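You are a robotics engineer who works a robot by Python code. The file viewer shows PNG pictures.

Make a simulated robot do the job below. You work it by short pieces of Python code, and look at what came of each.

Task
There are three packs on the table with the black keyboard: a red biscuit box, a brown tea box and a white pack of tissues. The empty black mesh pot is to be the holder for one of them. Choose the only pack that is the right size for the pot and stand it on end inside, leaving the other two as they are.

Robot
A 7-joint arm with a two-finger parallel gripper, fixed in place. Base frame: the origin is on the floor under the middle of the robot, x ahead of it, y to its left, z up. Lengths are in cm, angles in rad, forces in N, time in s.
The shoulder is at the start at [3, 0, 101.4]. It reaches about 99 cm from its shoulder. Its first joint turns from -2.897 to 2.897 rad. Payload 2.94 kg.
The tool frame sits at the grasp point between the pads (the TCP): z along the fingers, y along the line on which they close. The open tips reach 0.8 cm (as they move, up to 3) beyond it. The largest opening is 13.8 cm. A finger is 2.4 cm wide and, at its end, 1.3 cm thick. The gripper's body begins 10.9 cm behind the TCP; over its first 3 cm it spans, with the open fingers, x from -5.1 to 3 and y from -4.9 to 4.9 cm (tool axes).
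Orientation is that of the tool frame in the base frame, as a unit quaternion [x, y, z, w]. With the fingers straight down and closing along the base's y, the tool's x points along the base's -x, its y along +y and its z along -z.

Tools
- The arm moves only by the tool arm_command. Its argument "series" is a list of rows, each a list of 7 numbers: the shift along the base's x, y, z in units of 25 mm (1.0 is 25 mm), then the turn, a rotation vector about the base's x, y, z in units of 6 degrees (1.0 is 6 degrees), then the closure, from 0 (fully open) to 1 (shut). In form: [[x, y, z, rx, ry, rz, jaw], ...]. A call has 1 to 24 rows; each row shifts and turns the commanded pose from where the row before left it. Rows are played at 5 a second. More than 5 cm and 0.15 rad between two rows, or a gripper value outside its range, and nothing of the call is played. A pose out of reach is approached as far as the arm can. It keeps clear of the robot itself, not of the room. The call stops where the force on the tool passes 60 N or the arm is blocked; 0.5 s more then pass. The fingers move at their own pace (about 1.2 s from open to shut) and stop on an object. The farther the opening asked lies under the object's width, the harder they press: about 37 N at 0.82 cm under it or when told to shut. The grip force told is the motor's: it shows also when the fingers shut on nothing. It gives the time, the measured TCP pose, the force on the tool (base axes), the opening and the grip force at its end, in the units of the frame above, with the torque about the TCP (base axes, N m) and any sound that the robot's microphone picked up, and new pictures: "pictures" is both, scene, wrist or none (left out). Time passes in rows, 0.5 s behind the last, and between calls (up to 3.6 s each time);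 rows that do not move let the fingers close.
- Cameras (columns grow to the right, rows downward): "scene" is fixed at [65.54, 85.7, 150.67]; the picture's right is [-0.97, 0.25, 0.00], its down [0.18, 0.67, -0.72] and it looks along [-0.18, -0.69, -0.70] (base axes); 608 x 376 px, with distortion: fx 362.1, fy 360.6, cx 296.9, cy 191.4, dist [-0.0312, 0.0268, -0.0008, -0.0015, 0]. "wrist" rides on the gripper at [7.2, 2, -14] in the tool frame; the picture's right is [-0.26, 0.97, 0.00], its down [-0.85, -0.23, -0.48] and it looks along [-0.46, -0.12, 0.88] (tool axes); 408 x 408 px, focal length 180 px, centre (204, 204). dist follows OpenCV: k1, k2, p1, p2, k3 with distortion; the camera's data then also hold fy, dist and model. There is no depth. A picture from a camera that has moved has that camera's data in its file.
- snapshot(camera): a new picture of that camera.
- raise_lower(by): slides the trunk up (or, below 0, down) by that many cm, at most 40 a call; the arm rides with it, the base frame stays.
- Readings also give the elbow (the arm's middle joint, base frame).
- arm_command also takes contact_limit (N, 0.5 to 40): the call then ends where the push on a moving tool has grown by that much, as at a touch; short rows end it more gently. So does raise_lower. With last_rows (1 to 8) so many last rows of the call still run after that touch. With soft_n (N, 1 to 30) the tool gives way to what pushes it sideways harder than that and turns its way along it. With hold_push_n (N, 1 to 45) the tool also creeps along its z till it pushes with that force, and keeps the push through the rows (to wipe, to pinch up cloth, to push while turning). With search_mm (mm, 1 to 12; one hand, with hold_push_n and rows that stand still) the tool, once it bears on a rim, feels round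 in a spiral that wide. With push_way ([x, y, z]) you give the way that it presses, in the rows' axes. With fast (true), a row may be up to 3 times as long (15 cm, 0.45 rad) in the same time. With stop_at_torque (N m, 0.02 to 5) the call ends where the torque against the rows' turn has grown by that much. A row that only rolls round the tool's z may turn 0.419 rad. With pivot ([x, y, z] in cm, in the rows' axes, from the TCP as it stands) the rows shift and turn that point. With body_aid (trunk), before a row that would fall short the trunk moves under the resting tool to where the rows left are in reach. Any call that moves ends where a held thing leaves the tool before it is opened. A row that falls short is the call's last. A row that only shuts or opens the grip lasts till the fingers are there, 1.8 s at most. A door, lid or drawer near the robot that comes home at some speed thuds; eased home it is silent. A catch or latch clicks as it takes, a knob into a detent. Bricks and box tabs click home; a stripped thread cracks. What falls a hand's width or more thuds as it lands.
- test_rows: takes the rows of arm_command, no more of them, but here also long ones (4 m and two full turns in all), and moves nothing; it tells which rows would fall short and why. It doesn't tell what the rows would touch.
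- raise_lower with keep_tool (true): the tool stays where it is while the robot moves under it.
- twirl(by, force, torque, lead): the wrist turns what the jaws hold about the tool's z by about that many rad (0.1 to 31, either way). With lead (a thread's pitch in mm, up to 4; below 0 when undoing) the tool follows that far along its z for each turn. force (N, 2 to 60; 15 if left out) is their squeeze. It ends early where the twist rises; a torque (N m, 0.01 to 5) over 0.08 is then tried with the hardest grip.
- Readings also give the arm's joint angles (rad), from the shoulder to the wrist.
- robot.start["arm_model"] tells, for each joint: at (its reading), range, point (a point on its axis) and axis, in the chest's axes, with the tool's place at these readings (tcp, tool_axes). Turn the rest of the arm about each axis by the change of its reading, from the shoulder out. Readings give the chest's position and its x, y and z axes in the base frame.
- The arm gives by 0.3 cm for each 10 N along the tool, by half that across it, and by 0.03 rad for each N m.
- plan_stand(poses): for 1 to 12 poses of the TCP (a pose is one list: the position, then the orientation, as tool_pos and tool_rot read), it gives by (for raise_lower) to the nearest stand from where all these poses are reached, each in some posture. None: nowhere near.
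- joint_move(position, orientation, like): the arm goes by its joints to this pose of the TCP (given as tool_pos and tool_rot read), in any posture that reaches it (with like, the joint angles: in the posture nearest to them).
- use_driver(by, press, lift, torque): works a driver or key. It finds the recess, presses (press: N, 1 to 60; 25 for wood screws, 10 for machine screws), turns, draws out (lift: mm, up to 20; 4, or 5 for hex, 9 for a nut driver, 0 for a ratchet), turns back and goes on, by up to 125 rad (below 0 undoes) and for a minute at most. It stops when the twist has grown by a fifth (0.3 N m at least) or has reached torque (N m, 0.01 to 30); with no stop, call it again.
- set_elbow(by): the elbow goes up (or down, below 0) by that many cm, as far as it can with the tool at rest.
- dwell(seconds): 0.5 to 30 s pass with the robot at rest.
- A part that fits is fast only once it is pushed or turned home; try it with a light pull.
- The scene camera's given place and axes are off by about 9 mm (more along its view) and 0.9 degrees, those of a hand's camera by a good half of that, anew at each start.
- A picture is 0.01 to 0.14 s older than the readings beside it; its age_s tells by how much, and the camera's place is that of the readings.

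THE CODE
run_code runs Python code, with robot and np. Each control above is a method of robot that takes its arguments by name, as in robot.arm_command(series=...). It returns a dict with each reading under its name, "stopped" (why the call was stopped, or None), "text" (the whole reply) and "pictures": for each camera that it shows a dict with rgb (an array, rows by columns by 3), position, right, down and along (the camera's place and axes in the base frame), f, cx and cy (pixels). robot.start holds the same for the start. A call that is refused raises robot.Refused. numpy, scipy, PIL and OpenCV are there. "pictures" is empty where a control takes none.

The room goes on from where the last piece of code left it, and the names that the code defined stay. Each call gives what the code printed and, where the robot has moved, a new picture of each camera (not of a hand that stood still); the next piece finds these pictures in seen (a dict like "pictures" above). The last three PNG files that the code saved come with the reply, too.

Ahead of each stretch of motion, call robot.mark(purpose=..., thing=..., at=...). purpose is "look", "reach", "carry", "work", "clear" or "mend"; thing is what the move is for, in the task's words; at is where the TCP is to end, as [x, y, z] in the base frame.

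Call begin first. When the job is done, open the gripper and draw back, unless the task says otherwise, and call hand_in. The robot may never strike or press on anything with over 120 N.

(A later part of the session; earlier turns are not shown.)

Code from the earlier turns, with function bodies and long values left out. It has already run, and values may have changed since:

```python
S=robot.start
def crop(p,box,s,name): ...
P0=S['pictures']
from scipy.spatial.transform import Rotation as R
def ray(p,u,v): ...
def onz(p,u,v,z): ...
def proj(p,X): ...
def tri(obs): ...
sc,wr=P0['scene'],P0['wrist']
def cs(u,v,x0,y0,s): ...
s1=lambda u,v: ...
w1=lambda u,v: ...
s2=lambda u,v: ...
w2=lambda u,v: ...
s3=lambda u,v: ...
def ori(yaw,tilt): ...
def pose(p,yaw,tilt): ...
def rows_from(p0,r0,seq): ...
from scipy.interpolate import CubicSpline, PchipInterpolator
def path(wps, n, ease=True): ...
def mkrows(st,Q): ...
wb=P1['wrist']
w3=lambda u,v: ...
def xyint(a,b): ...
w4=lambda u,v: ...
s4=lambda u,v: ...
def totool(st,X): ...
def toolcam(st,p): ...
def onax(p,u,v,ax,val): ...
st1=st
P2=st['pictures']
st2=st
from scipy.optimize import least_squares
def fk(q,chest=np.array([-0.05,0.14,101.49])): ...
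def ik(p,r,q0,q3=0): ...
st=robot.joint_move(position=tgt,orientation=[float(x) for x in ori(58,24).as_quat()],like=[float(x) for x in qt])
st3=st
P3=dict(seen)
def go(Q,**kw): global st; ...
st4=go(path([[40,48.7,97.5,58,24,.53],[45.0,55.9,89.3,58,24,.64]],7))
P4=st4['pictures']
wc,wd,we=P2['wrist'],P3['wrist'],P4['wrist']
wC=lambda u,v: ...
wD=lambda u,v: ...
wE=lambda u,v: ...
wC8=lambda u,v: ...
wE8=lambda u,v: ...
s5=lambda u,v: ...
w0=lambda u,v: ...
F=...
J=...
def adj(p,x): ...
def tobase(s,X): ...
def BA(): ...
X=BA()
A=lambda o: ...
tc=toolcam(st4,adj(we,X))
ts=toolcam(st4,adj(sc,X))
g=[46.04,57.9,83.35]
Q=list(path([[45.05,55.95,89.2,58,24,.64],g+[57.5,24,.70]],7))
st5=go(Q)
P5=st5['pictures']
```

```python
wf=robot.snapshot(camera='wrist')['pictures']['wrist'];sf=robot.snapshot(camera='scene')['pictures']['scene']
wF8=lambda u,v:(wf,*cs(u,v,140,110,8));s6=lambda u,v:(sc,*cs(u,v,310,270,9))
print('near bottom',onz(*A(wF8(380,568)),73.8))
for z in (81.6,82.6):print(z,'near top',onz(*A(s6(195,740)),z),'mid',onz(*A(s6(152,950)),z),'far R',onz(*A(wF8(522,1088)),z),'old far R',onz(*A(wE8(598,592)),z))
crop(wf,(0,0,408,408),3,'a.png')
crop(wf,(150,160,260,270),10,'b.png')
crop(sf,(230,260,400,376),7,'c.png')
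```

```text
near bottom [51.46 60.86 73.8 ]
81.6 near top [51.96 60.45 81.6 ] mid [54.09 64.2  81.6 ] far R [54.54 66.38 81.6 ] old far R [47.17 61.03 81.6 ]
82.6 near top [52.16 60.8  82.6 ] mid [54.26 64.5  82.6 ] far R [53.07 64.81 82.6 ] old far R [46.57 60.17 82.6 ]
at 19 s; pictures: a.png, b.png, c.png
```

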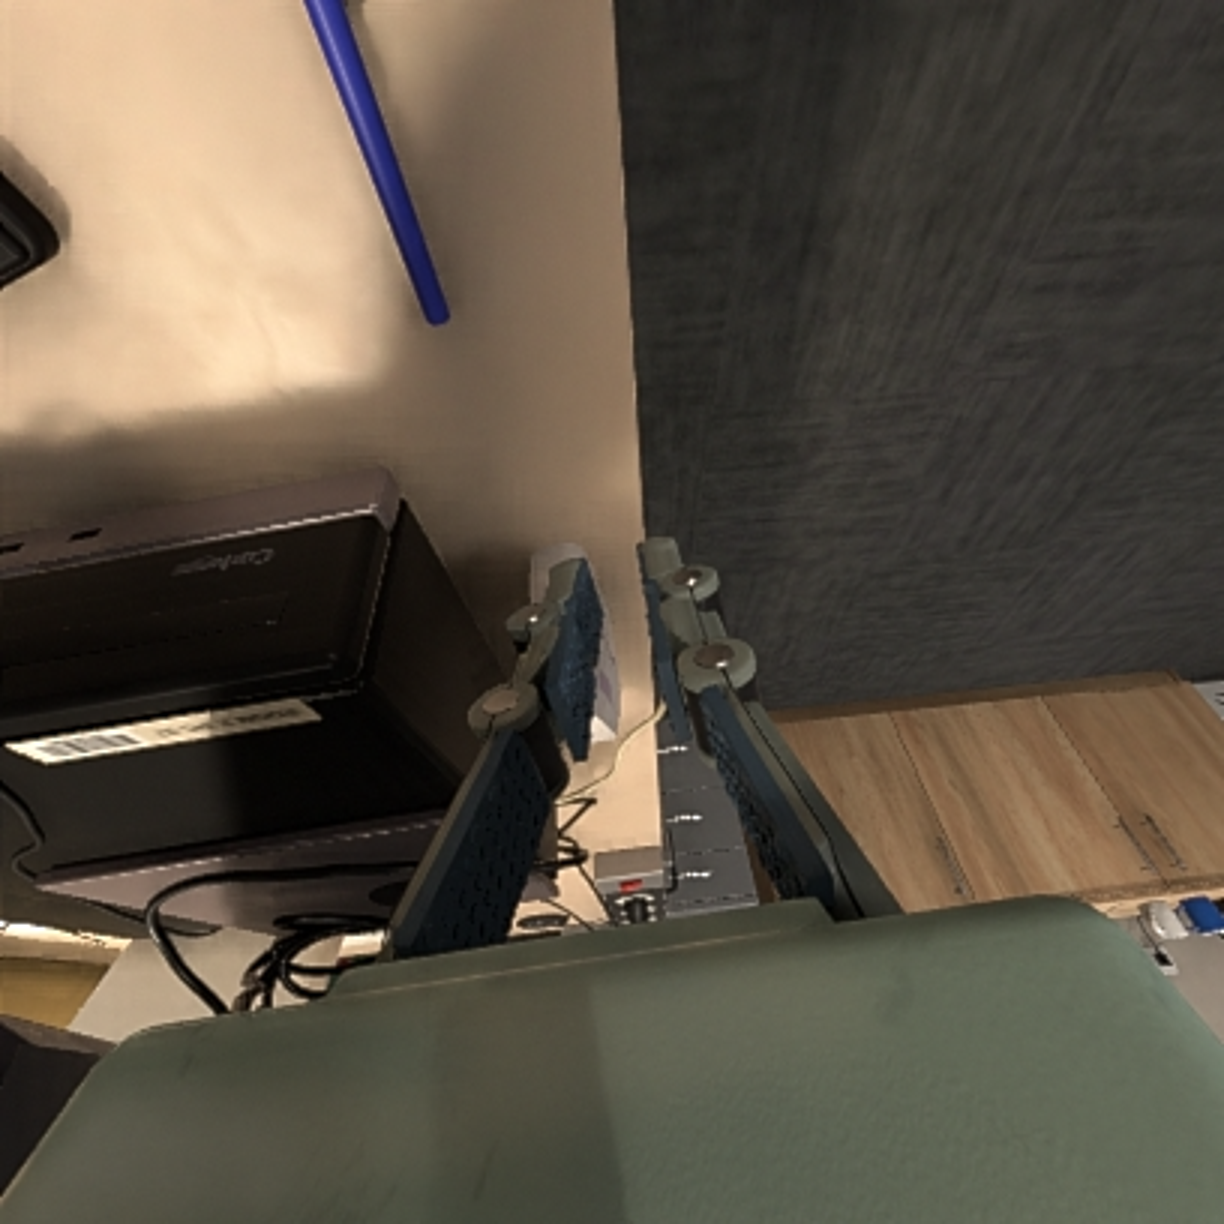

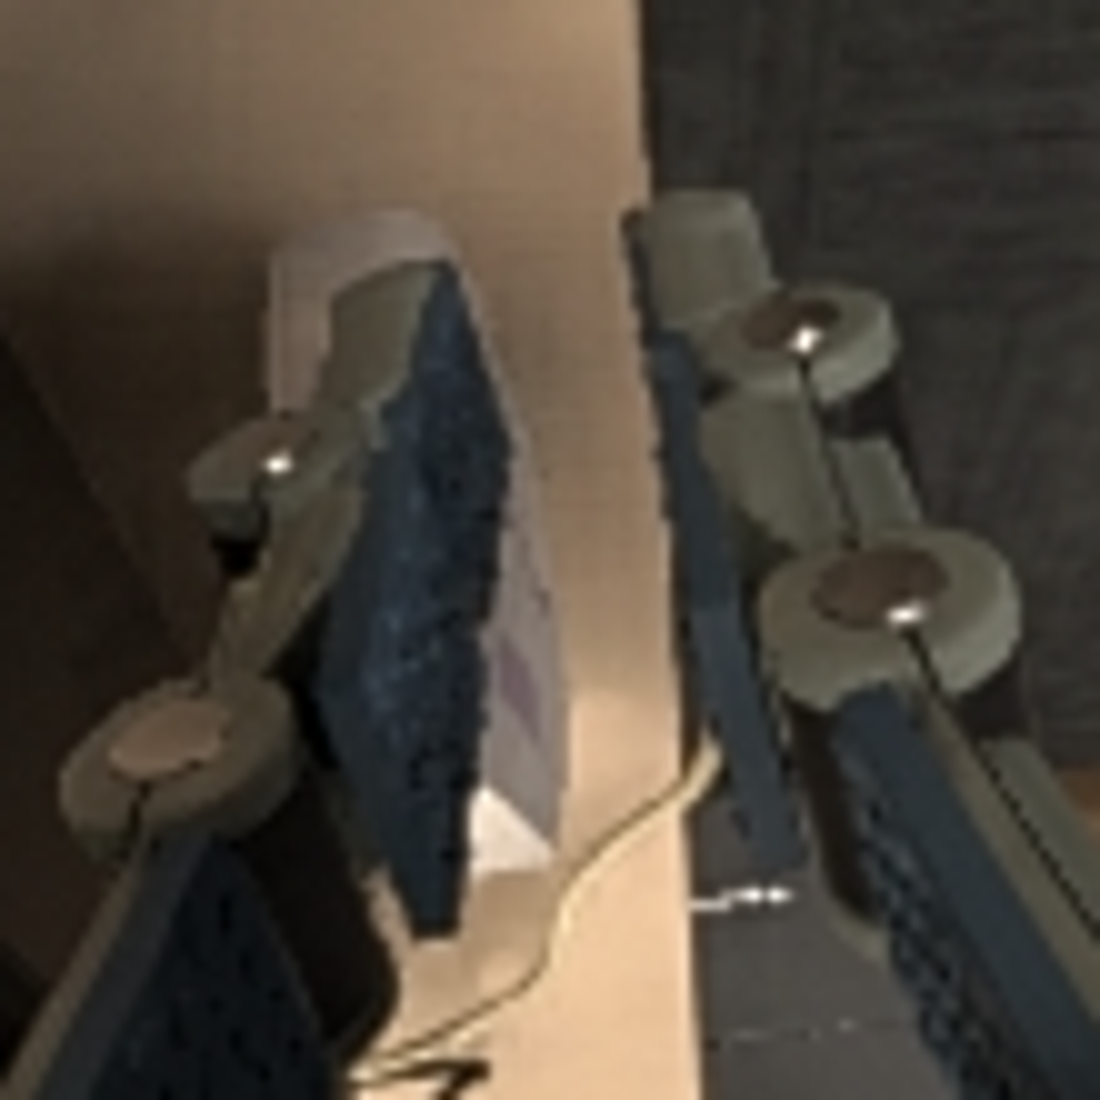

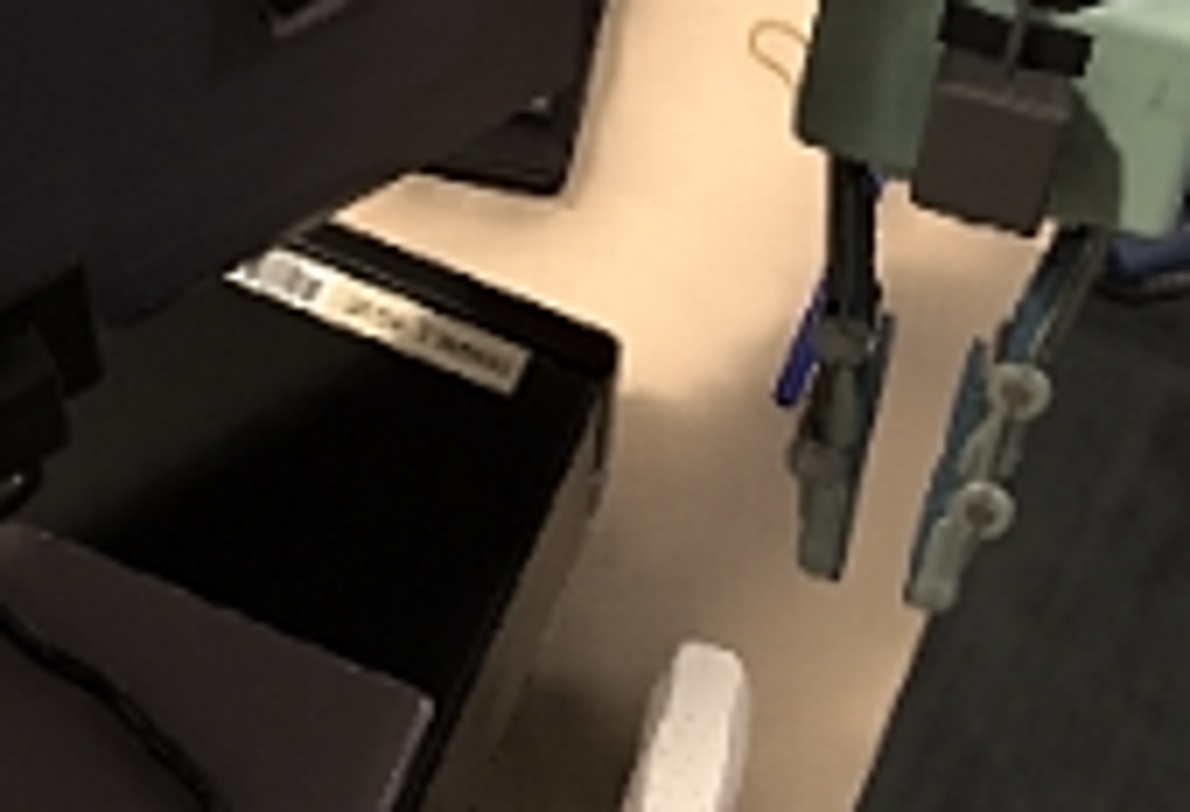

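```python
print('mon front bot',*tri([A(wE(150,732)),A(wD(386,648)),A(w3(524,688))]))
print('mon back bot',*tri([A(wE(208,737)),A(wD(410,653)),A(w3(541,690))]))
print('mon back2',xyint(A(wE(247,850)),A(w3(557,800))))
print('mon edge upper',xyint(A(wD(305,1003)),A(w3(522,940))), xyint(A((sc,316,132)),A(wD(305,1003))),xyint(A((sc,320.5,140)),A(wE(112,1045))),xyint(A((sc,317,200)),A(wE(112,1045))))
s7=lambda u,v:(sc,*cs(u,v,230,260,7));wF=lambda u,v:(wf,*cs(u,v,0,0,3))
print('pc corner',*tri([A(s7(600,385)),A(wF(360,688))]),onz(*A(s7(415,810)),83.7))
ts=toolcam(st5,adj(sc,X))
for q in [(367,192),(417,200),(364,245),(398,252),(344,278),(400,293)]:print(q,onax(ts,*q,0,0))
crop(sf,(290,120,450,310),6,'c.png')
for t in (26,28,30):
    seq=[((52.3,61.5,87.2),ori(55,t),.65),((53.45,63.15,83.35),ori(55,t),.65),((52.3,61.5,88),ori(55,t),.65)]
    print(t,robot.test_rows(series=rows_from(st['tool_pos'],R.from_quat(st['tool_rot']),seq))['text'],ik(np.array(seq[1][0]),seq[1][1],st['joint angles'])[0])
```

```text
mon front bot [53.24 47.   91.71] [0.13, 0.24, 0.14]
mon back bot [52.83 48.12 91.75] [0.12, 0.17, 0.08]
mon back2 (array([54.14, 50.12, 94.12]), array([54.14, 50.12, 99.09]))
mon edge upper (array([ 53.66,  46.9 , 105.19]), array([ 53.66,  46.9 , 107.37])) (array([ 52.79,  46.59, 122.08]), array([ 52.79,  46.59, 105.27])) (array([ 52.75,  48.51, 122.11]), array([52.75, 48.51, 98.2 ])) (array([ 52.66,  48.5 , 110.81]), array([52.66, 48.5 , 98.21]))
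pc corner [53.17 53.44 83.67] [0.07, 0.07] [60.79 63.25 83.7 ]
(367, 192) [  0.    -3.87 -27.14]
(417, 200) [  0.     4.18 -27.7 ]
(364, 245) [  0.    -2.36 -17.39]
(398, 252) [  0.     3.5  -17.71]
(344, 278) [ 0.   -4.49 -9.72]
(400, 293) [ 0.    5.74 -9.83]
26 every row is in reach [-0.88  1.14 -0.    0.69  0.04  0.86 -0.1 ]
28 every row is in reach [-0.88  1.1   0.    0.78  0.05  0.77 -0.1 ]
30 every row is in reach [-0.88  1.07  0.    0.86  0.06  0.69 -0.11]
at 19 s; pictures: scene, wrist, c.png
```

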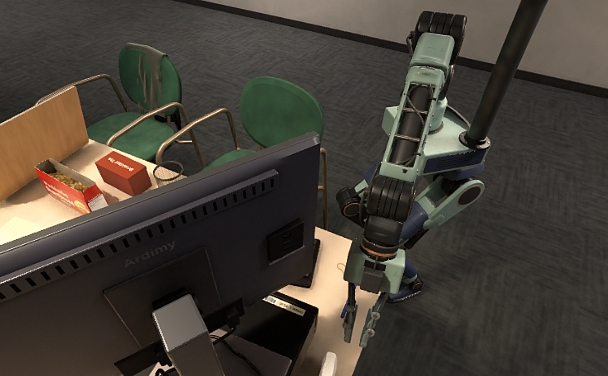

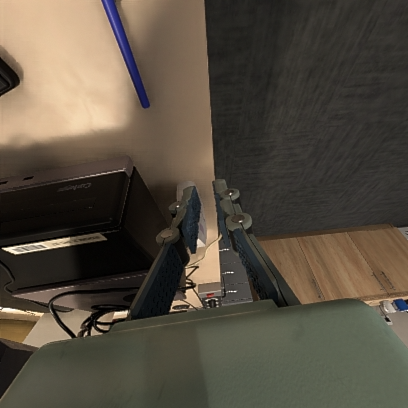

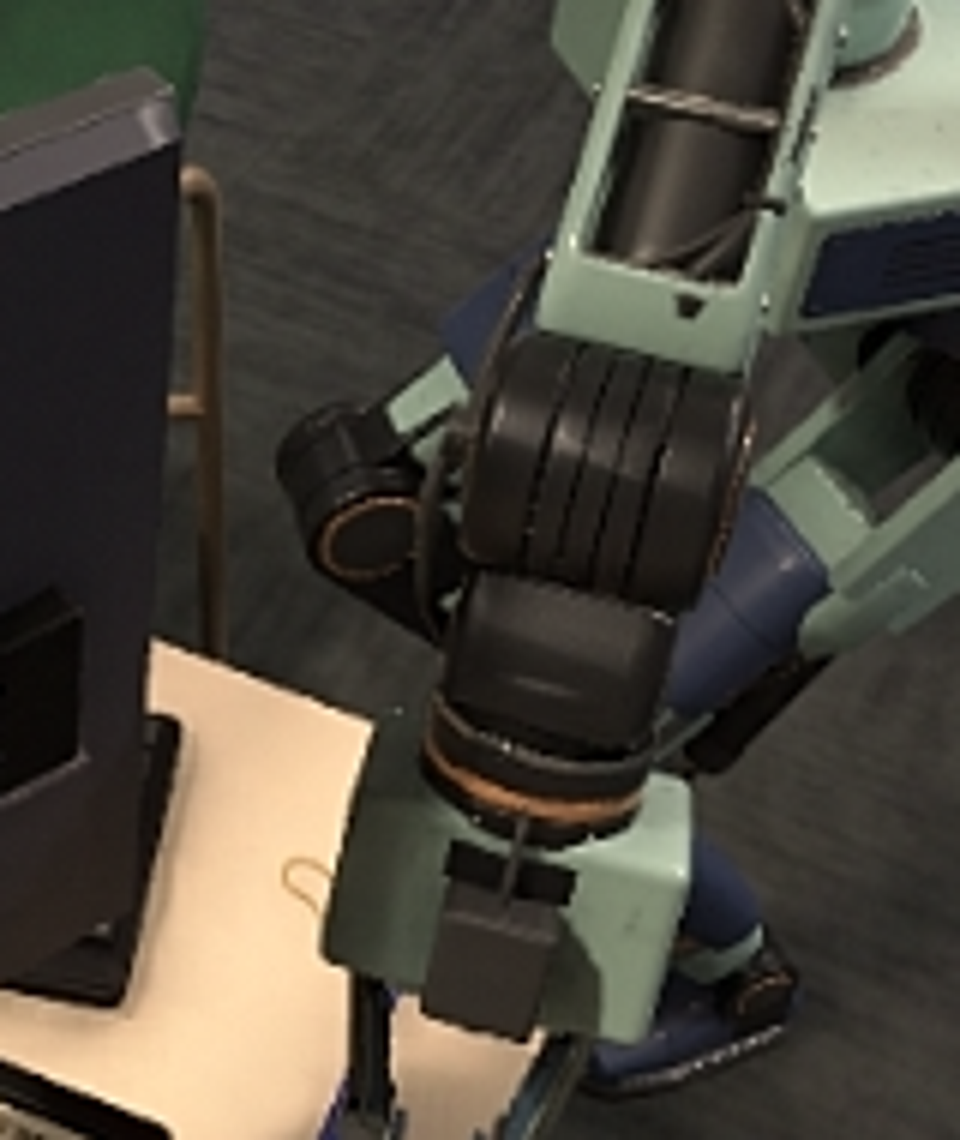

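```python
robot.mark(purpose='mend',thing='white pack of tissues',at=[53.45,63.15,83.35])
st6=go(path([[45.95,57.78,83.5,57.5,24,.85],[48,58.3,86.6,56.3,25,.74],[52.35,61.6,87.3,55,26,.66]],9))
P6=st6['pictures']
crop(P6['wrist'],(0,0,408,408),3,'a.png')
crop(P6['wrist'],(140,110,280,250),8,'b.png')
crop(P6['scene'],(270,190,410,376),6,'c.png')
```

```text
max step 1.4484375738336701 0.009587153757086384
every row is in reach
time: 21.4
tool_pos: [52.26, 61.53, 87.24]
tool_rot: [-0.45, 0.864, 0.104, 0.199]
ft_force: [-0.6, -0.3, 0.2]
wrist_torque: [0.0, 0.02, 0.0]
grip_width: 4.58
finger_force: 0.1
joint angles: [-0.874, 1.011, 0.019, 0.829, 0.026, 0.848, -0.093]
elbow: [23.88, 24.81, 117.52]
joints allow a turn about the tool's z of: [3.316, -3.142]
trunk travel left (down, up): [-23.5, 21.9]
chest position: [-0.05, 0.14, 101.54]
chest axes: [[1.0, 0.0, -0.0001], [0.0, 1.0, 0.0], [0.0001, 0.0, 1.0]]
at 21 s; pictures: scene, wrist, a.png, b.png, c.png
```

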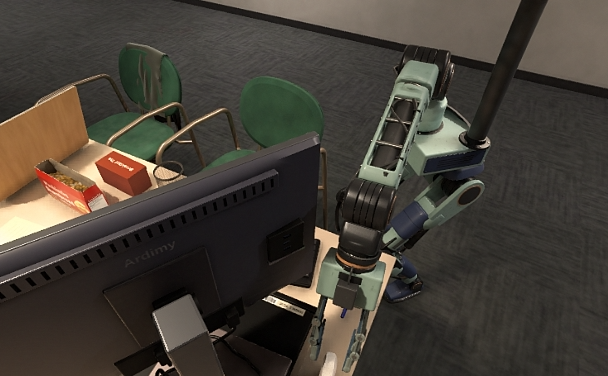

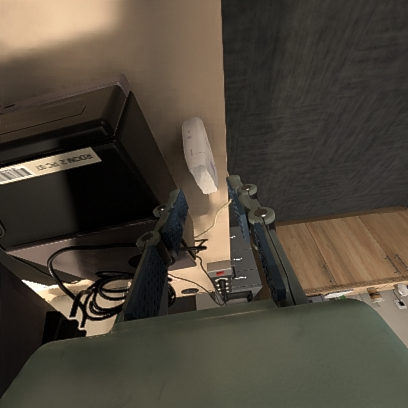

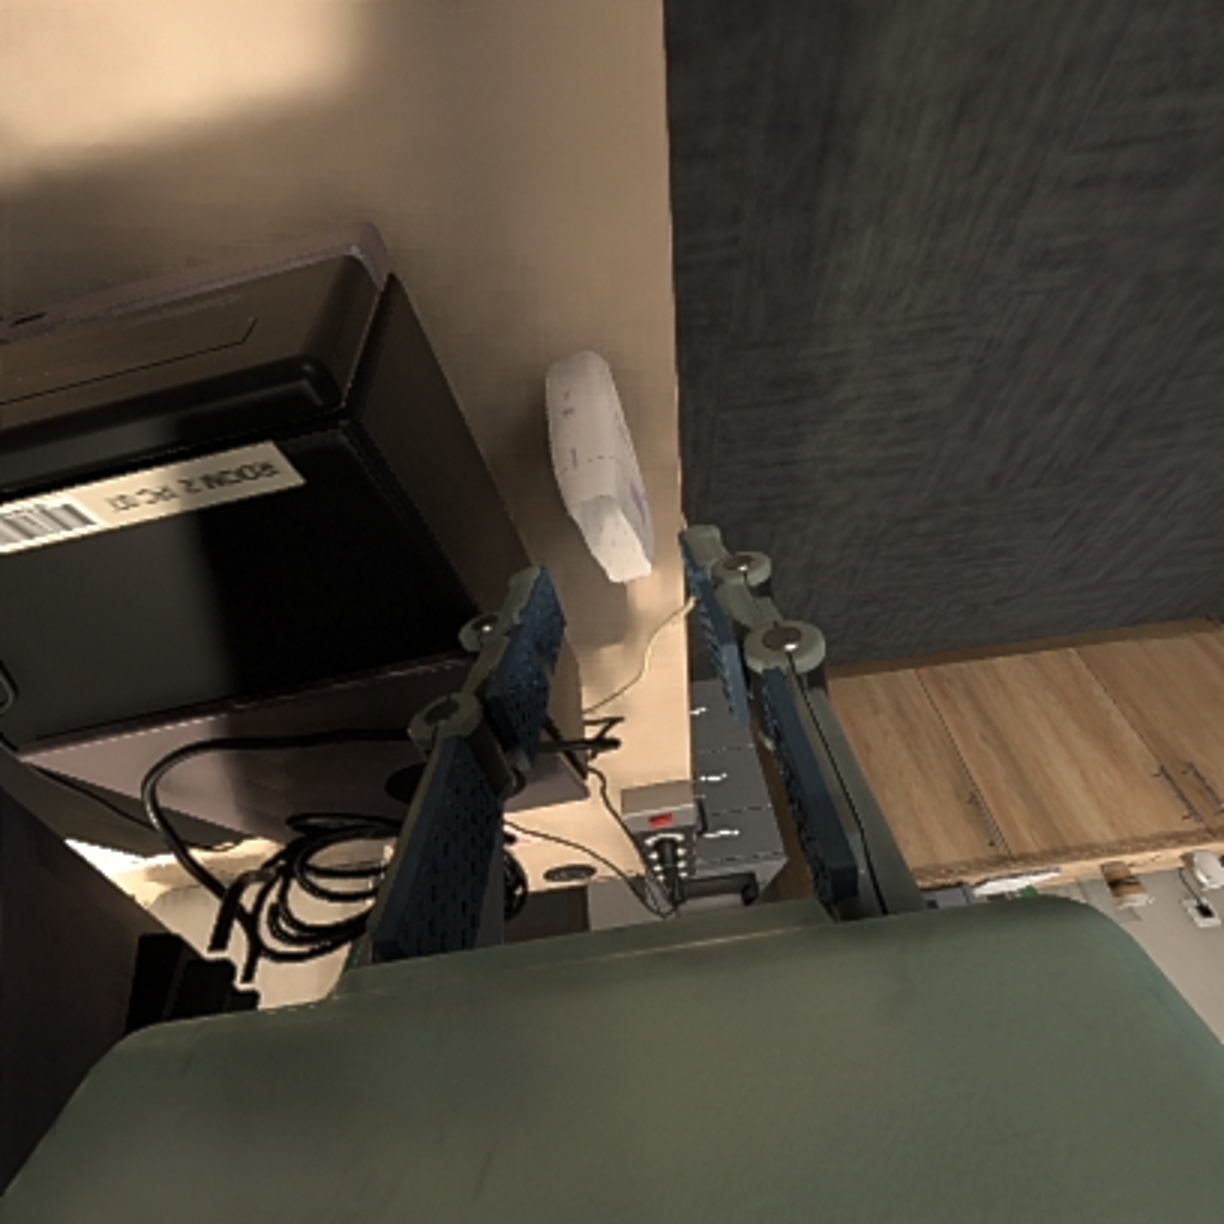

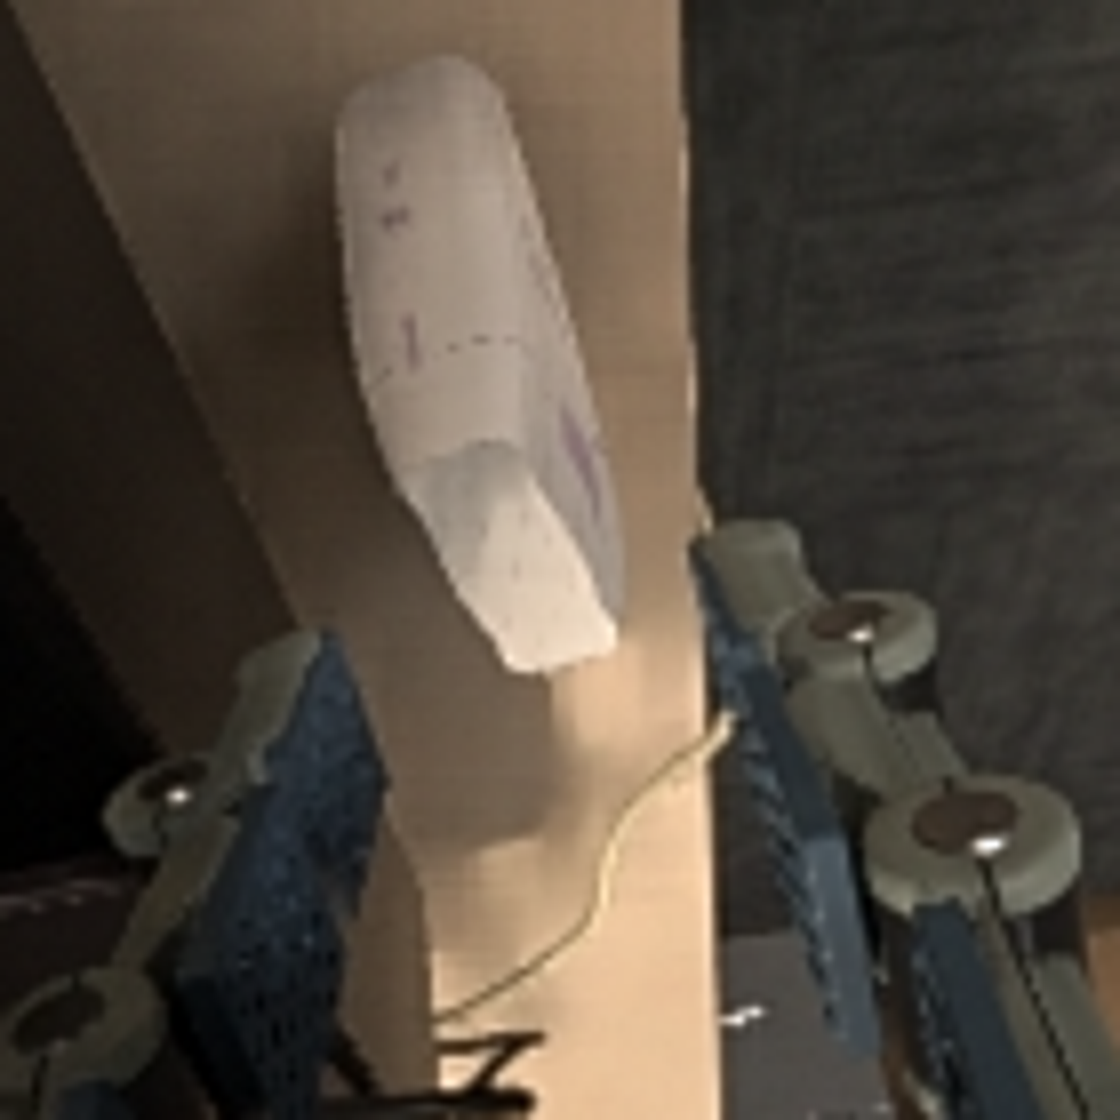

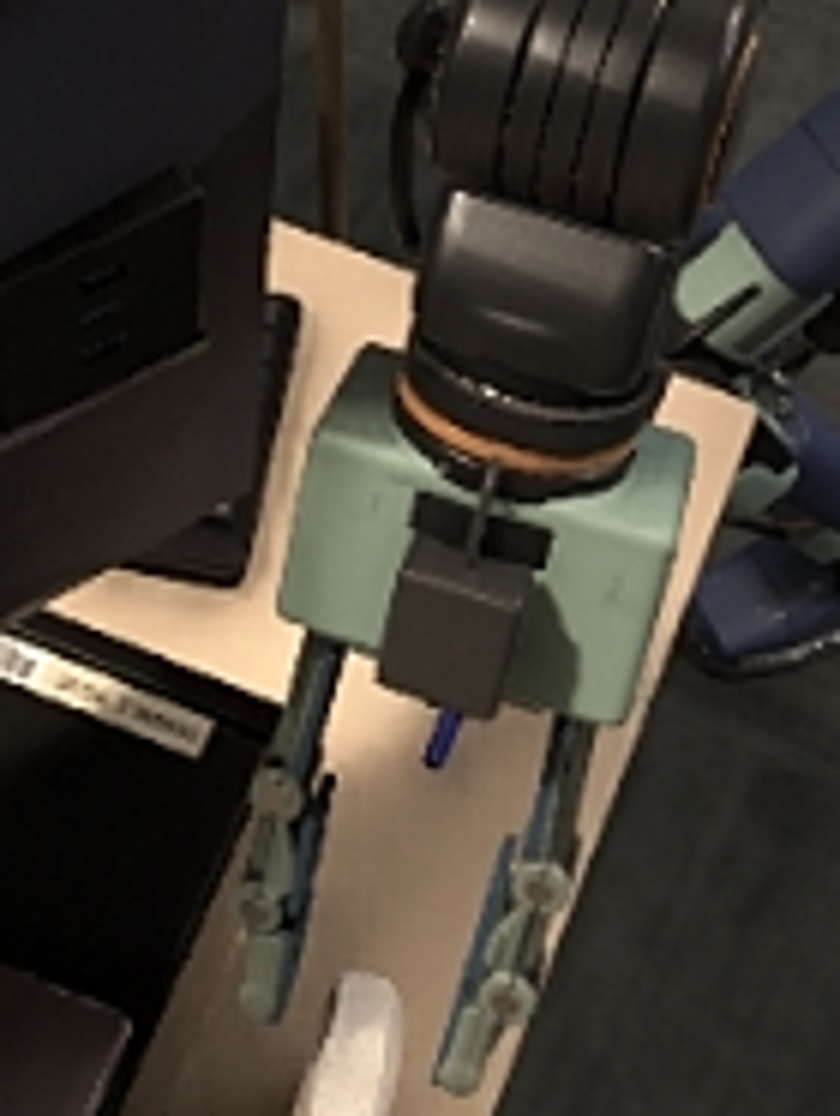

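```python
wg=P6['wrist'];wG8=lambda u,v:(wg,*cs(u,v,140,110,8));wG=lambda u,v:(wg,*cs(u,v,0,0,3))
F['label']+= [wF(303,697),wG(270,443)];F['label2']+=[wF(320,717),wG(304,483)];F['pentip']+=[wF(438,321)];F['label3']+=[wF(48,765)]
F['nnear']=[s6(195,740),wG8(462,447)];F['nfarR']=[wF8(522,1088),wG8(614,650)];F['nbot']=[wF8(380,568),wG8(432,58)]
J[2]=(st6,wG8(170,783),wG8(850,617),(sc,*cs(262,908,270,190,6)),(sc,*cs(507,995,270,190,6)))
X=BA()
for z in (81.6,82,82.4):
    T=np.array([onz(*A(wG8(*q)),z) for q in [(400,472),(515,442),(614,650),(508,670)]]);d=T[2:].mean(0)-T[:2].mean(0)
    print(z,T.mean(0),np.degrees(np.arctan2(d[1],d[0])),np.linalg.norm(d),np.linalg.norm(T[0]-T[1]))
```

```text
46.06292371281048 194 [-0.27 -0.23  0.73] [-0.26  0.17 -0.57] [-0.06 -0.39 -0.1 ] [-0.04 -0.08 -0.19] [ 3.94 -0.77  4.02 -4.75  3.63 -0.53  8.1  -6.83  7.97 -3.04  1.31]
corner [26.71 38.84 73.53]
pentip [45.84 51.03 74.07]
penmid [39.15 43.02 74.61]
band [40.25 42.19 73.67]
band2 [39.97 39.69 73.66]
paper [49.9  18.23 73.58]
kb2 [50.94 42.13 74.4 ]
kb [44.36 29.4  74.21]
label [54.67 52.18 83.59]
label2 [55.61 53.15 83.58]
label3 [62.8  47.09 83.9 ]
teaa [87.98 -4.55 81.07]
teab [92.49  0.34 81.35]
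teac [ 97.77 -14.25  81.18]
teabot [88.14 -4.24 73.58]
pot [80.97  1.69 83.01]
pfar [47.82 60.63 81.48]
pnear [44.65 55.63 82.51]
nnear [52.05 60.84 82.39]
nfarR [54.32 66.07 81.62]
nbot [51.47 60.84 73.67]
81.6 [53.86 63.45 81.6 ] 60.23686938161185 4.69692492574706 1.614642157400831
82 [53.58 63.14 82.  ] 60.23686938161167 4.569849014022354 1.570957804871346
82.4 [53.29 62.83 82.4 ] 60.236869381611875 4.4427731022976715 1.5272734523418727
at 21 s; pictures: none, as the robot has not moved
```

```python
g=[53.42,63.05,83.15]
Q=list(path([[52.3,61.55,87.25,55,26,.668],g+[56,26,.73]],6))
for j in (.77,.80,.83,.855,.88,.88): Q.append(np.array(g+[56,26,j]))
robot.mark(purpose='reach',thing='white pack of tissues',at=g)
st7=go(Q)
P7=st7['pictures']
crop(P7['wrist'],(140,110,280,250),8,'b.png')
crop(P7['scene'],(280,280,380,376),9,'c.png')
```

```text
max step 0.9473627126795959 0.0036685264532367564
every row is in reach
time: 24.5
tool_pos: [53.52, 63.02, 83.04]
tool_rot: [-0.457, 0.861, 0.105, 0.198]
ft_force: [-0.5, 0.0, -0.7]
mean force: [-0.1, -0.02, 0.0]
wrist_torque: [-0.01, 0.0, 0.02]
grip_width: 2.29
finger_force: 22.6
joint angles: [-0.873, 1.148, 0.03, 0.677, 0.023, 0.866, -0.11]
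elbow: [24.74, 26.34, 113.09]
joints allow a turn about the tool's z of: [3.316, -3.142]
trunk travel left (down, up): [-23.5, 21.9]
chest position: [-0.05, 0.14, 101.54]
chest axes: [[1.0, 0.0, 0.0], [0.0, 1.0, 0.0], [0.0, 0.0, 1.0]]
at 25 s; pictures: scene, wrist, b.png, c.png
```

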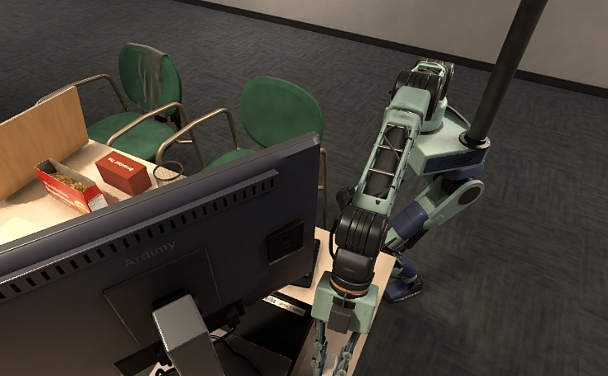

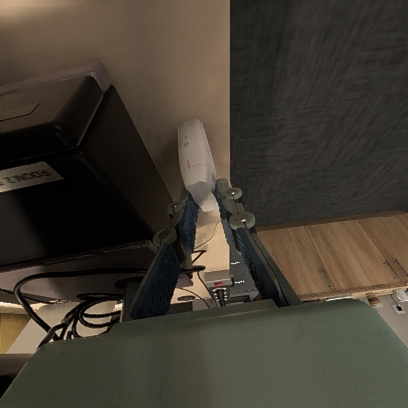

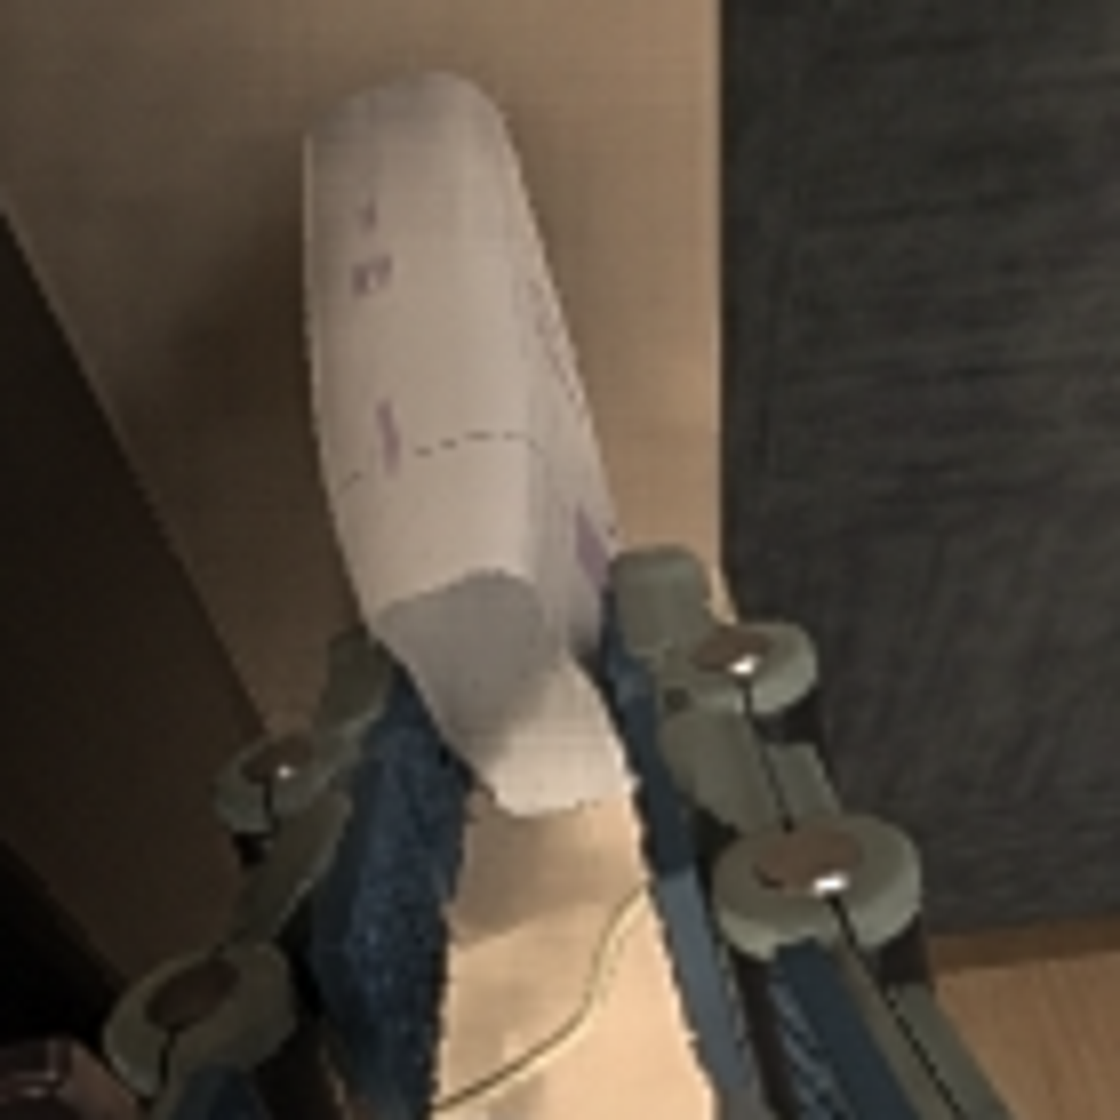

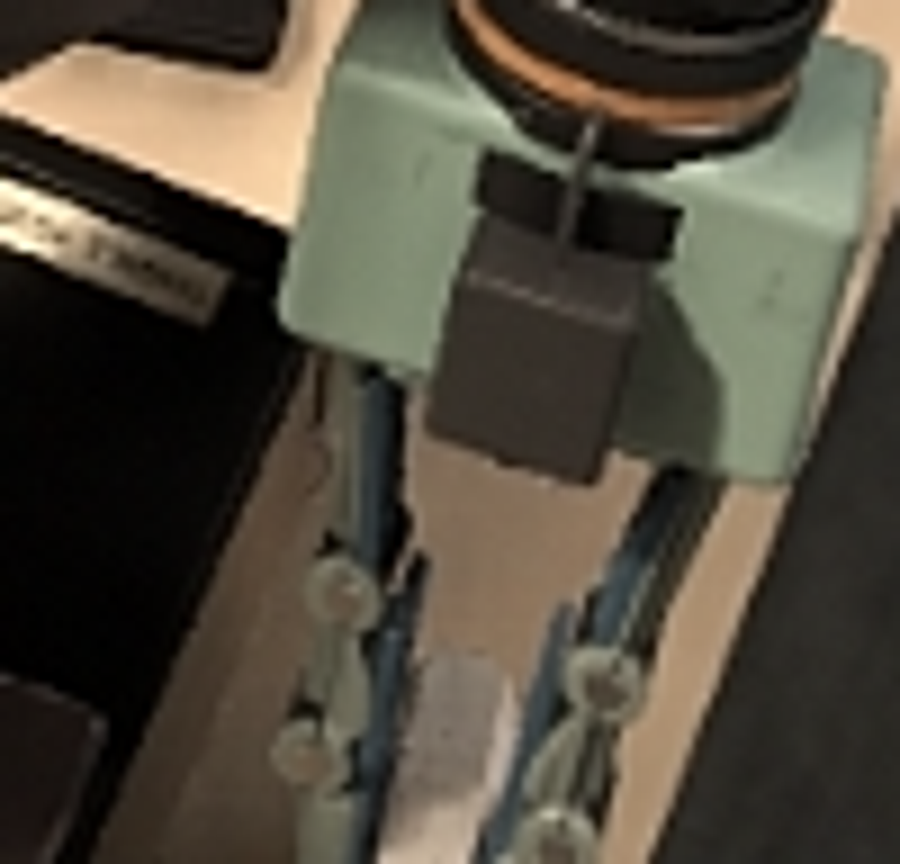

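```python
def path2(wps,n,a,b):
    W=np.array(wps,float)
    d=np.r_[0,np.cumsum(np.linalg.norm(np.diff(W[:,:3],axis=0),axis=1))]
    f=PchipInterpolator(d/d[-1],W);t=(np.arange(n)+.5)/n
    v=np.minimum(1,np.minimum(t/a,(1-t)/b));return f(np.cumsum(v)/v.sum())
j=.88
Q=path2([[53.5,63.02,83.05,56,26,j],[52.6,62.1,86.3,56,26,j],[45,54,91,54,26,j],[42.5,44.7,94,49,26,j],[51.5,33.5,95.5,35,26,j],[66,16.5,96,15,26,j],[79.3,2.2,95.6,2,26,j]],24,.33,.18)
for q in Q:
    r=ori(q[3],q[4]);hp=np.array([[x,y,z] for x in(-5.1,-2,0,3) for y in(-5,0,5) for z in(-11,-14,-18)]+[[x,-5.2,z] for x in (-4,0,4) for z in(-22,-27,-31)]+[[-1.3,y,3] for y in(-3,0)])
    H=r.apply(hp)+q[:3]
    print(q[:4],np.hypot(q[0]-3,q[1]).round(1),min(np.linalg.norm(H[:,:2]-m,axis=1).min() for m in([52.8,46.6],[52.7,48.5])).round(1))
rows=mkrows(st,Q);print(robot.test_rows(series=rows)['text'])
```

```text
[53.45 62.97 83.36 56.  ] 80.7 2.3
[53.27 62.79 84.27 56.  ] 80.4 2.3
[52.88 62.39 85.66 56.  ] 79.9 2.4
[52.13 61.65 86.94 55.97] 78.8 2.7
[50.54 60.25 88.16 55.74] 76.7 3.2
[48.14 58.04 89.34 55.21] 73.5 4.1
[45.61 55.09 90.55 54.35] 69.6 4.6
[43.96 51.44 92.02 52.99] 65.8 4.9
[42.73 47.01 93.46 50.59] 61.6 6.2
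[42.83 43.02 94.31 47.51] 58.6 7.2
[45.39 39.42 94.9  43.17] 57.9 7.8
[49.1  35.97 95.32 38.27] 58.5 9.3
[52.34 32.48 95.55 33.76] 59.1 10.7
[55.27 28.96 95.71 29.43] 59.8 13.4
[58.22 25.46 95.84 25.15] 60.8 17.0
[61.2  21.97 95.94 21.01] 62.2 21.0
[64.21 18.52 95.99 17.12] 64.0 25.2
[67.26 15.1  96.   13.58] 66.0 29.0
[70.34 11.71 95.96 10.27] 68.3 32.5
[73.45  8.35 95.87  7.16] 70.9 35.9
[76.    5.65 95.77  4.8 ] 73.2 38.8
[77.83  3.73 95.68  3.21] 74.9 41.0
[78.93  2.58 95.62  2.3 ] 76.0 42.3
[79.3  2.2 95.6  2. ] 76.3 42.8
max step 5.086515307967126 0.0855103517619205
every row is in reach
at 25 s; pictures: scene, wrist
```

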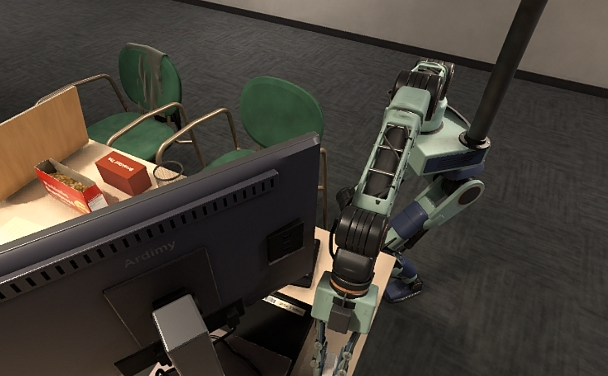

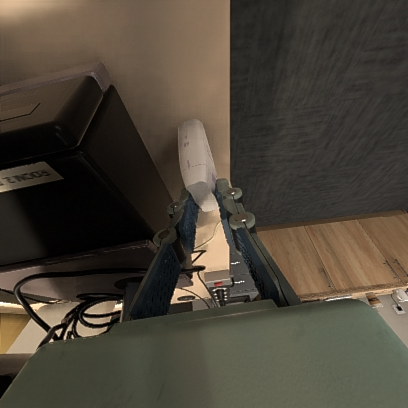

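```python
Q=path2([[53.5,63.02,83.05,56,26,j],[52.4,62.3,86.3,56,26,j],[44.8,54,91,54,26,j],[42.8,44.5,94,49,26,j],[51.5,33.5,95.5,35,26,j],[66,16.5,96,15,26,j],[79.3,2.2,95.6,2,26,j]],24,.27,.16)
robot.mark(purpose='carry',thing='white pack of tissues',at=[80.8,1.7,83.4])
st8=go(Q)
P8=st8['pictures']
crop(P8['wrist'],(130,70,270,230),7,'b.png')
crop(P8['scene'],(120,80,220,200),9,'c.png')
```

```text
max step 4.807734897559679 0.08268848619892631
every row is in reach
time: 29.8
tool_pos: [79.23, 2.22, 95.61]
tool_rot: [-0.016, 0.974, 0.003, 0.227]
ft_force: [-1.0, 0.0, -0.9]
wrist_torque: [-0.01, -0.01, -0.02]
grip_width: 2.29
finger_force: 22.0
joint angles: [-0.152, 0.859, -0.278, 0.902, 0.265, 0.946, -0.12]
elbow: [31.91, 3.42, 122.54]
joints allow a turn about the tool's z of: [3.316, -3.142]
trunk travel left (down, up): [-23.5, 21.9]
chest position: [-0.05, 0.14, 101.54]
chest axes: [[1.0, 0.0, 0.0], [0.0, 1.0, 0.0], [0.0, 0.0, 1.0]]
at 30 s; pictures: scene, wrist, b.png, c.png
```

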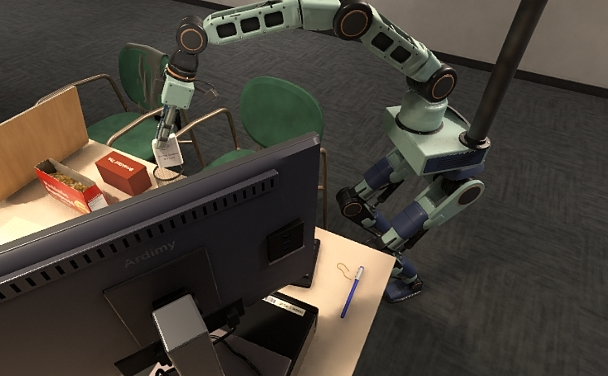

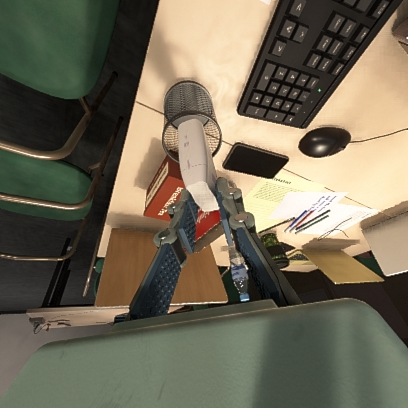

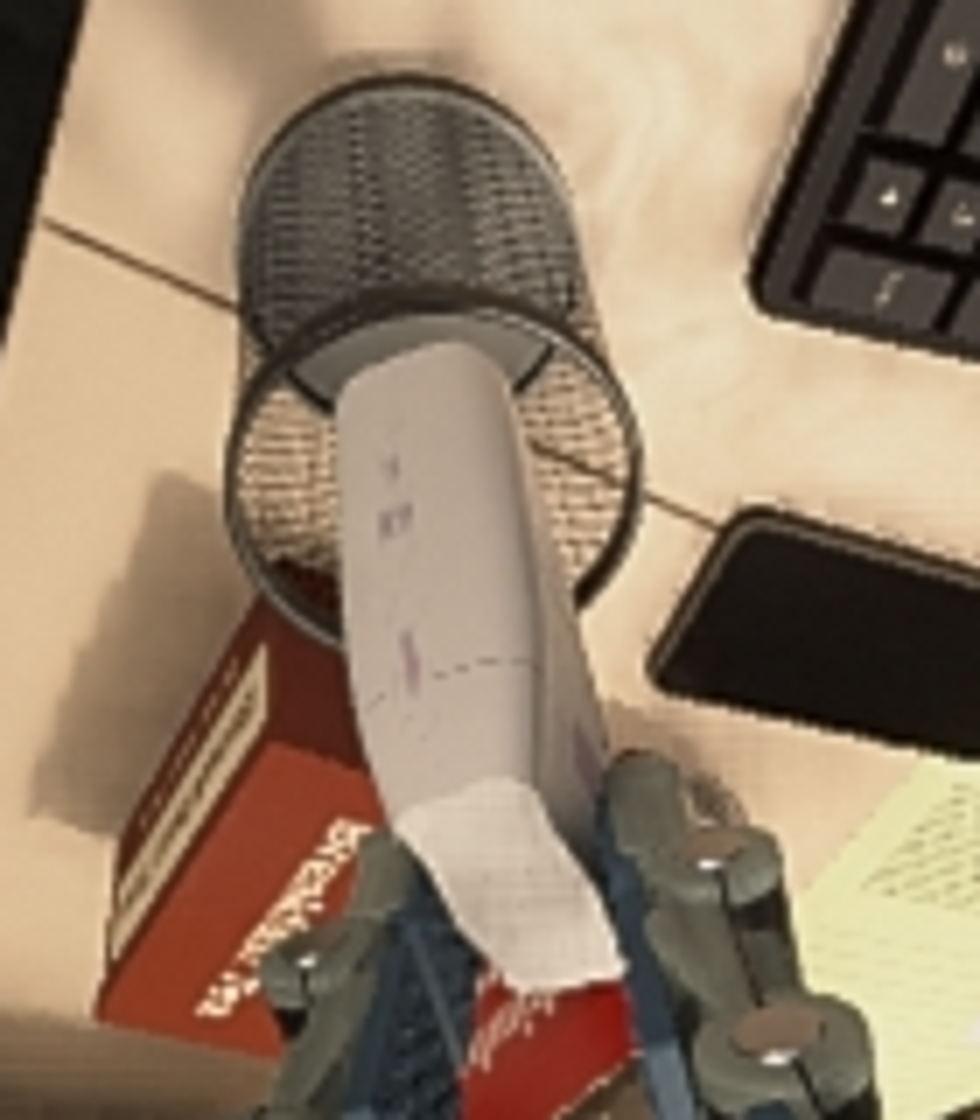

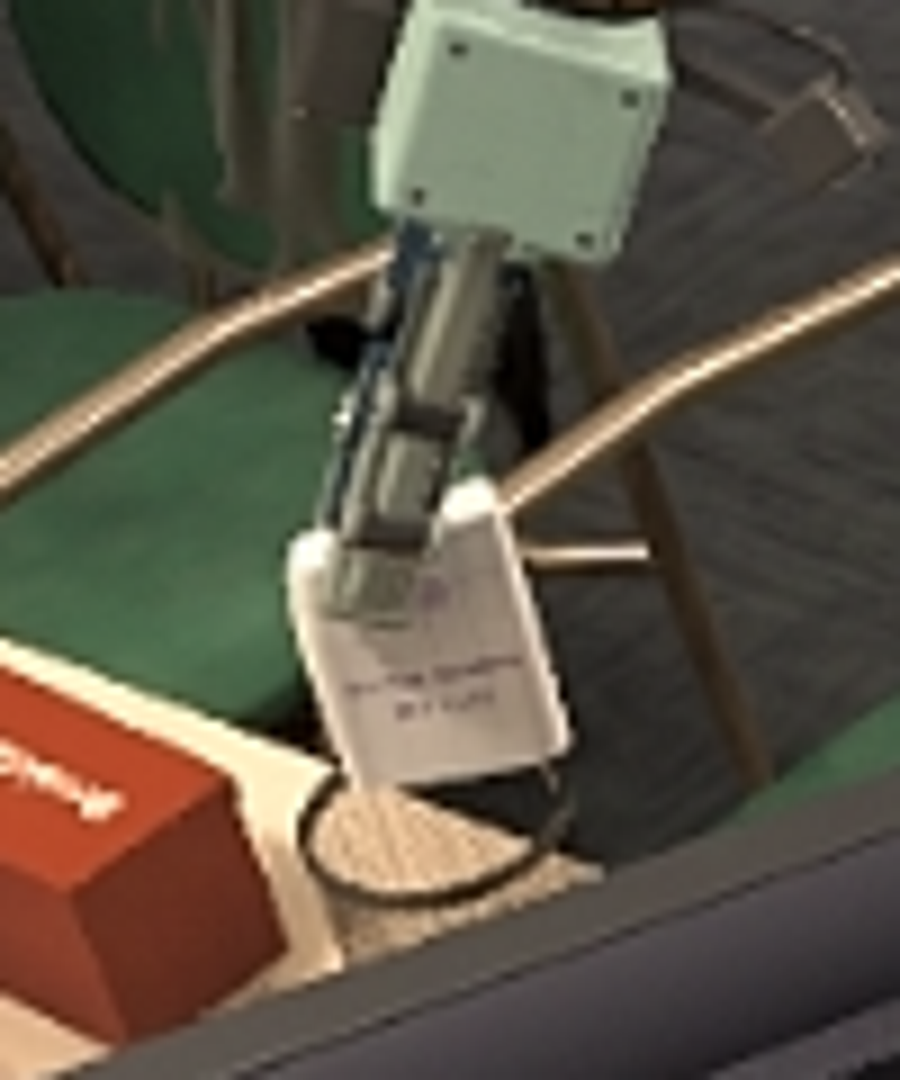

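```python
wh=P8['wrist'];wH=lambda u,v:(wh,*cs(u,v,130,70,7));s8=lambda u,v:(sc,*cs(u,v,120,80,9))
F['teaa']+=[wH(268,740)];F['teac']+=[wH(97,1018)];F['teabot']+=[wH(281,557)]
F['seam']=[w1(405,252),wH(45,222)]
X=BA()
rimH=[wH(*q) for q in [(232,490),(248,400),(300,335),(420,298),(520,310),(590,360),(636,470),(620,555),(585,602),(330,637),(270,590),(243,545)]]
rim0=[(wr,*cs(*q,240,215,18)) for q in [(315,740),(350,645),(450,560),(610,528),(740,560),(820,690),(780,795),(690,865),(540,897),(400,875),(335,820)]]
rimS=[(sc,*cs(*q,145,152,20)) for q in [(175,420),(220,325),(520,187),(680,225),(757,340),(690,465),(560,535),(400,560),(240,520)]]
baseH=[wH(*q) for q in [(400,78),(300,110),(245,200),(252,320),(310,392),(535,370),(575,290),(560,170),(500,105)]]
def circ(obs,z=None):
    def f(c): return [np.linalg.norm(onz(*A(o),c[2] if z is None else z)[:2]-c[:2])-c[3] for o in obs]
    s=least_squares(f,[81,1.7,83,4]);return s.x,np.std(s.fun)
print('all',circ(rimH+rim0+rimS));print('H',circ(rimH,83.1),'0',circ(rim0,83.1),'S',circ(rimS,83.1));print('base',circ(baseH,73.9))
for n,q,y in[('bot far',(362,792),3.2),('bot near',(568,750),3.1),('top far',(292,570),3.1),('top near',(500,510),3.0),('tip far',(328,614),4.7),('tip near',(408,628),4.7)]:
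    print(n,onax(*A(s8(*q)),1,y)-st['tool_pos'])
print('exp tips',tobase(st,[-1.1,2.45,2.9])-st['tool_pos'],tobase(st,[1.1,2.45,2.9])-st['tool_pos'])
for q in [(340,385),(440,342),(500,365)]:print(onz(*A(wH(*q)),86.3)-st['tool_pos'])
```

```text
46.72416295672159 204 [-0.29 -0.13  0.84] [-0.25  0.23 -0.44] [-0.05 -0.43 -0.02] [-0.01 -0.11 -0.15] [ 3.94 -0.67  4.02 -4.65  3.63 -0.44  8.1  -6.75  7.97 -2.95  1.31]
corner [26.7  38.88 73.41]
pentip [45.86 51.06 73.96]
penmid [39.16 43.05 74.49]
band [40.26 42.22 73.56]
band2 [39.97 39.71 73.54]
paper [49.9  18.23 73.46]
kb2 [50.94 42.15 74.3 ]
kb [44.36 29.41 74.11]
label [54.69 52.2  83.5 ]
label2 [55.62 53.17 83.49]
label3 [62.81 47.1  83.81]
teaa [87.83 -4.64 80.99]
teab [92.37  0.29 81.31]
teac [ 97.61 -14.25  81.16]
teabot [87.99 -4.35 73.47]
pot [80.87  1.65 82.96]
pfar [47.84 60.65 81.38]
pnear [44.67 55.66 82.41]
nnear [52.07 60.86 82.31]
nfarR [54.35 66.11 81.52]
nbot [51.48 60.87 73.57]
seam [77.96 -6.27 73.3 ]
all (array([80.82,  1.58, 83.16,  4.  ]), np.float64(0.08282878274651932))
H (array([80.85,  1.49, 83.01,  3.99]), np.float64(0.05121927330892515)) 0 (array([80.91,  1.65, 83.  ,  4.05]), np.float64(0.059190097261279405)) S (array([ 80.78,   1.57, -33.05,   3.98]), np.float64(0.05704865169566015))
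base (array([80.86,  1.53, 83.33,  4.03]), np.float64(0.025611164376562752))
bot far [ 3.16  0.98 -9.87]
bot near [-3.01  0.88 -9.55]
top far [ 3.05  0.88 -1.62]
top near [-2.95  0.78 -0.65]
tip far [ 2.17  2.48 -2.17]
tip near [ 0.18  2.48 -3.05]
exp tips [ 2.19  2.52 -2.12] [ 0.22  2.45 -3.09]
[-2.94 -1.29 -9.31]
[-3.19  0.35 -9.31]
[-2.6   1.13 -9.31]
at 30 s; pictures: none, as the robot has not moved
```

```python
p0=st['tool_pos']
Q=[[79.65,2.05,95.45,2,26,j],[80.1,1.87,95.25,2,26,j],[80.5,1.7,95.0,2,26,j],[80.8,1.58,94.6,2,26,j],[80.87,1.55,94.1,2,26,j]]
Q+=[[80.87+0.1*(94.1-z)/10.3,1.55,z,2,26,j] for z in np.linspace(94.1,83.8,13)[1:]]
robot.mark(purpose='carry',thing='white pack of tissues',at=[80.95,1.55,83.4])
st9=go(np.array(Q),contact_limit=3)
P9=st9['pictures']
crop(P9['wrist'],(130,80,270,240),7,'b.png')
crop(P9['scene'],(125,120,205,200),12,'c.png')
```

```text
max step 0.8583737854545404 0.004979883615727266
every row is in reach
time: 35.4
tool_pos: [81.13, 1.81, 83.86]
tool_rot: [-0.016, 0.974, 0.004, 0.224]
ft_force: [-1.4, 0.7, -0.1]
wrist_torque: [-0.03, 0.01, -0.03]
grip_width: 2.29
finger_force: 21.6
joint angles: [-0.124, 1.023, -0.236, 0.923, 0.283, 0.768, -0.147]
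elbow: [35.03, 3.38, 117.39]
joints allow a turn about the tool's z of: [3.491, -3.316]
trunk travel left (down, up): [-23.5, 21.9]
chest position: [-0.14, 0.03, 101.48]
chest axes: [[1.0, 0.0, 0.0001], [0.0, 1.0, 0.0], [-0.0001, 0.0, 1.0]]
at 35 s; pictures: scene, wrist, b.png, c.png
```

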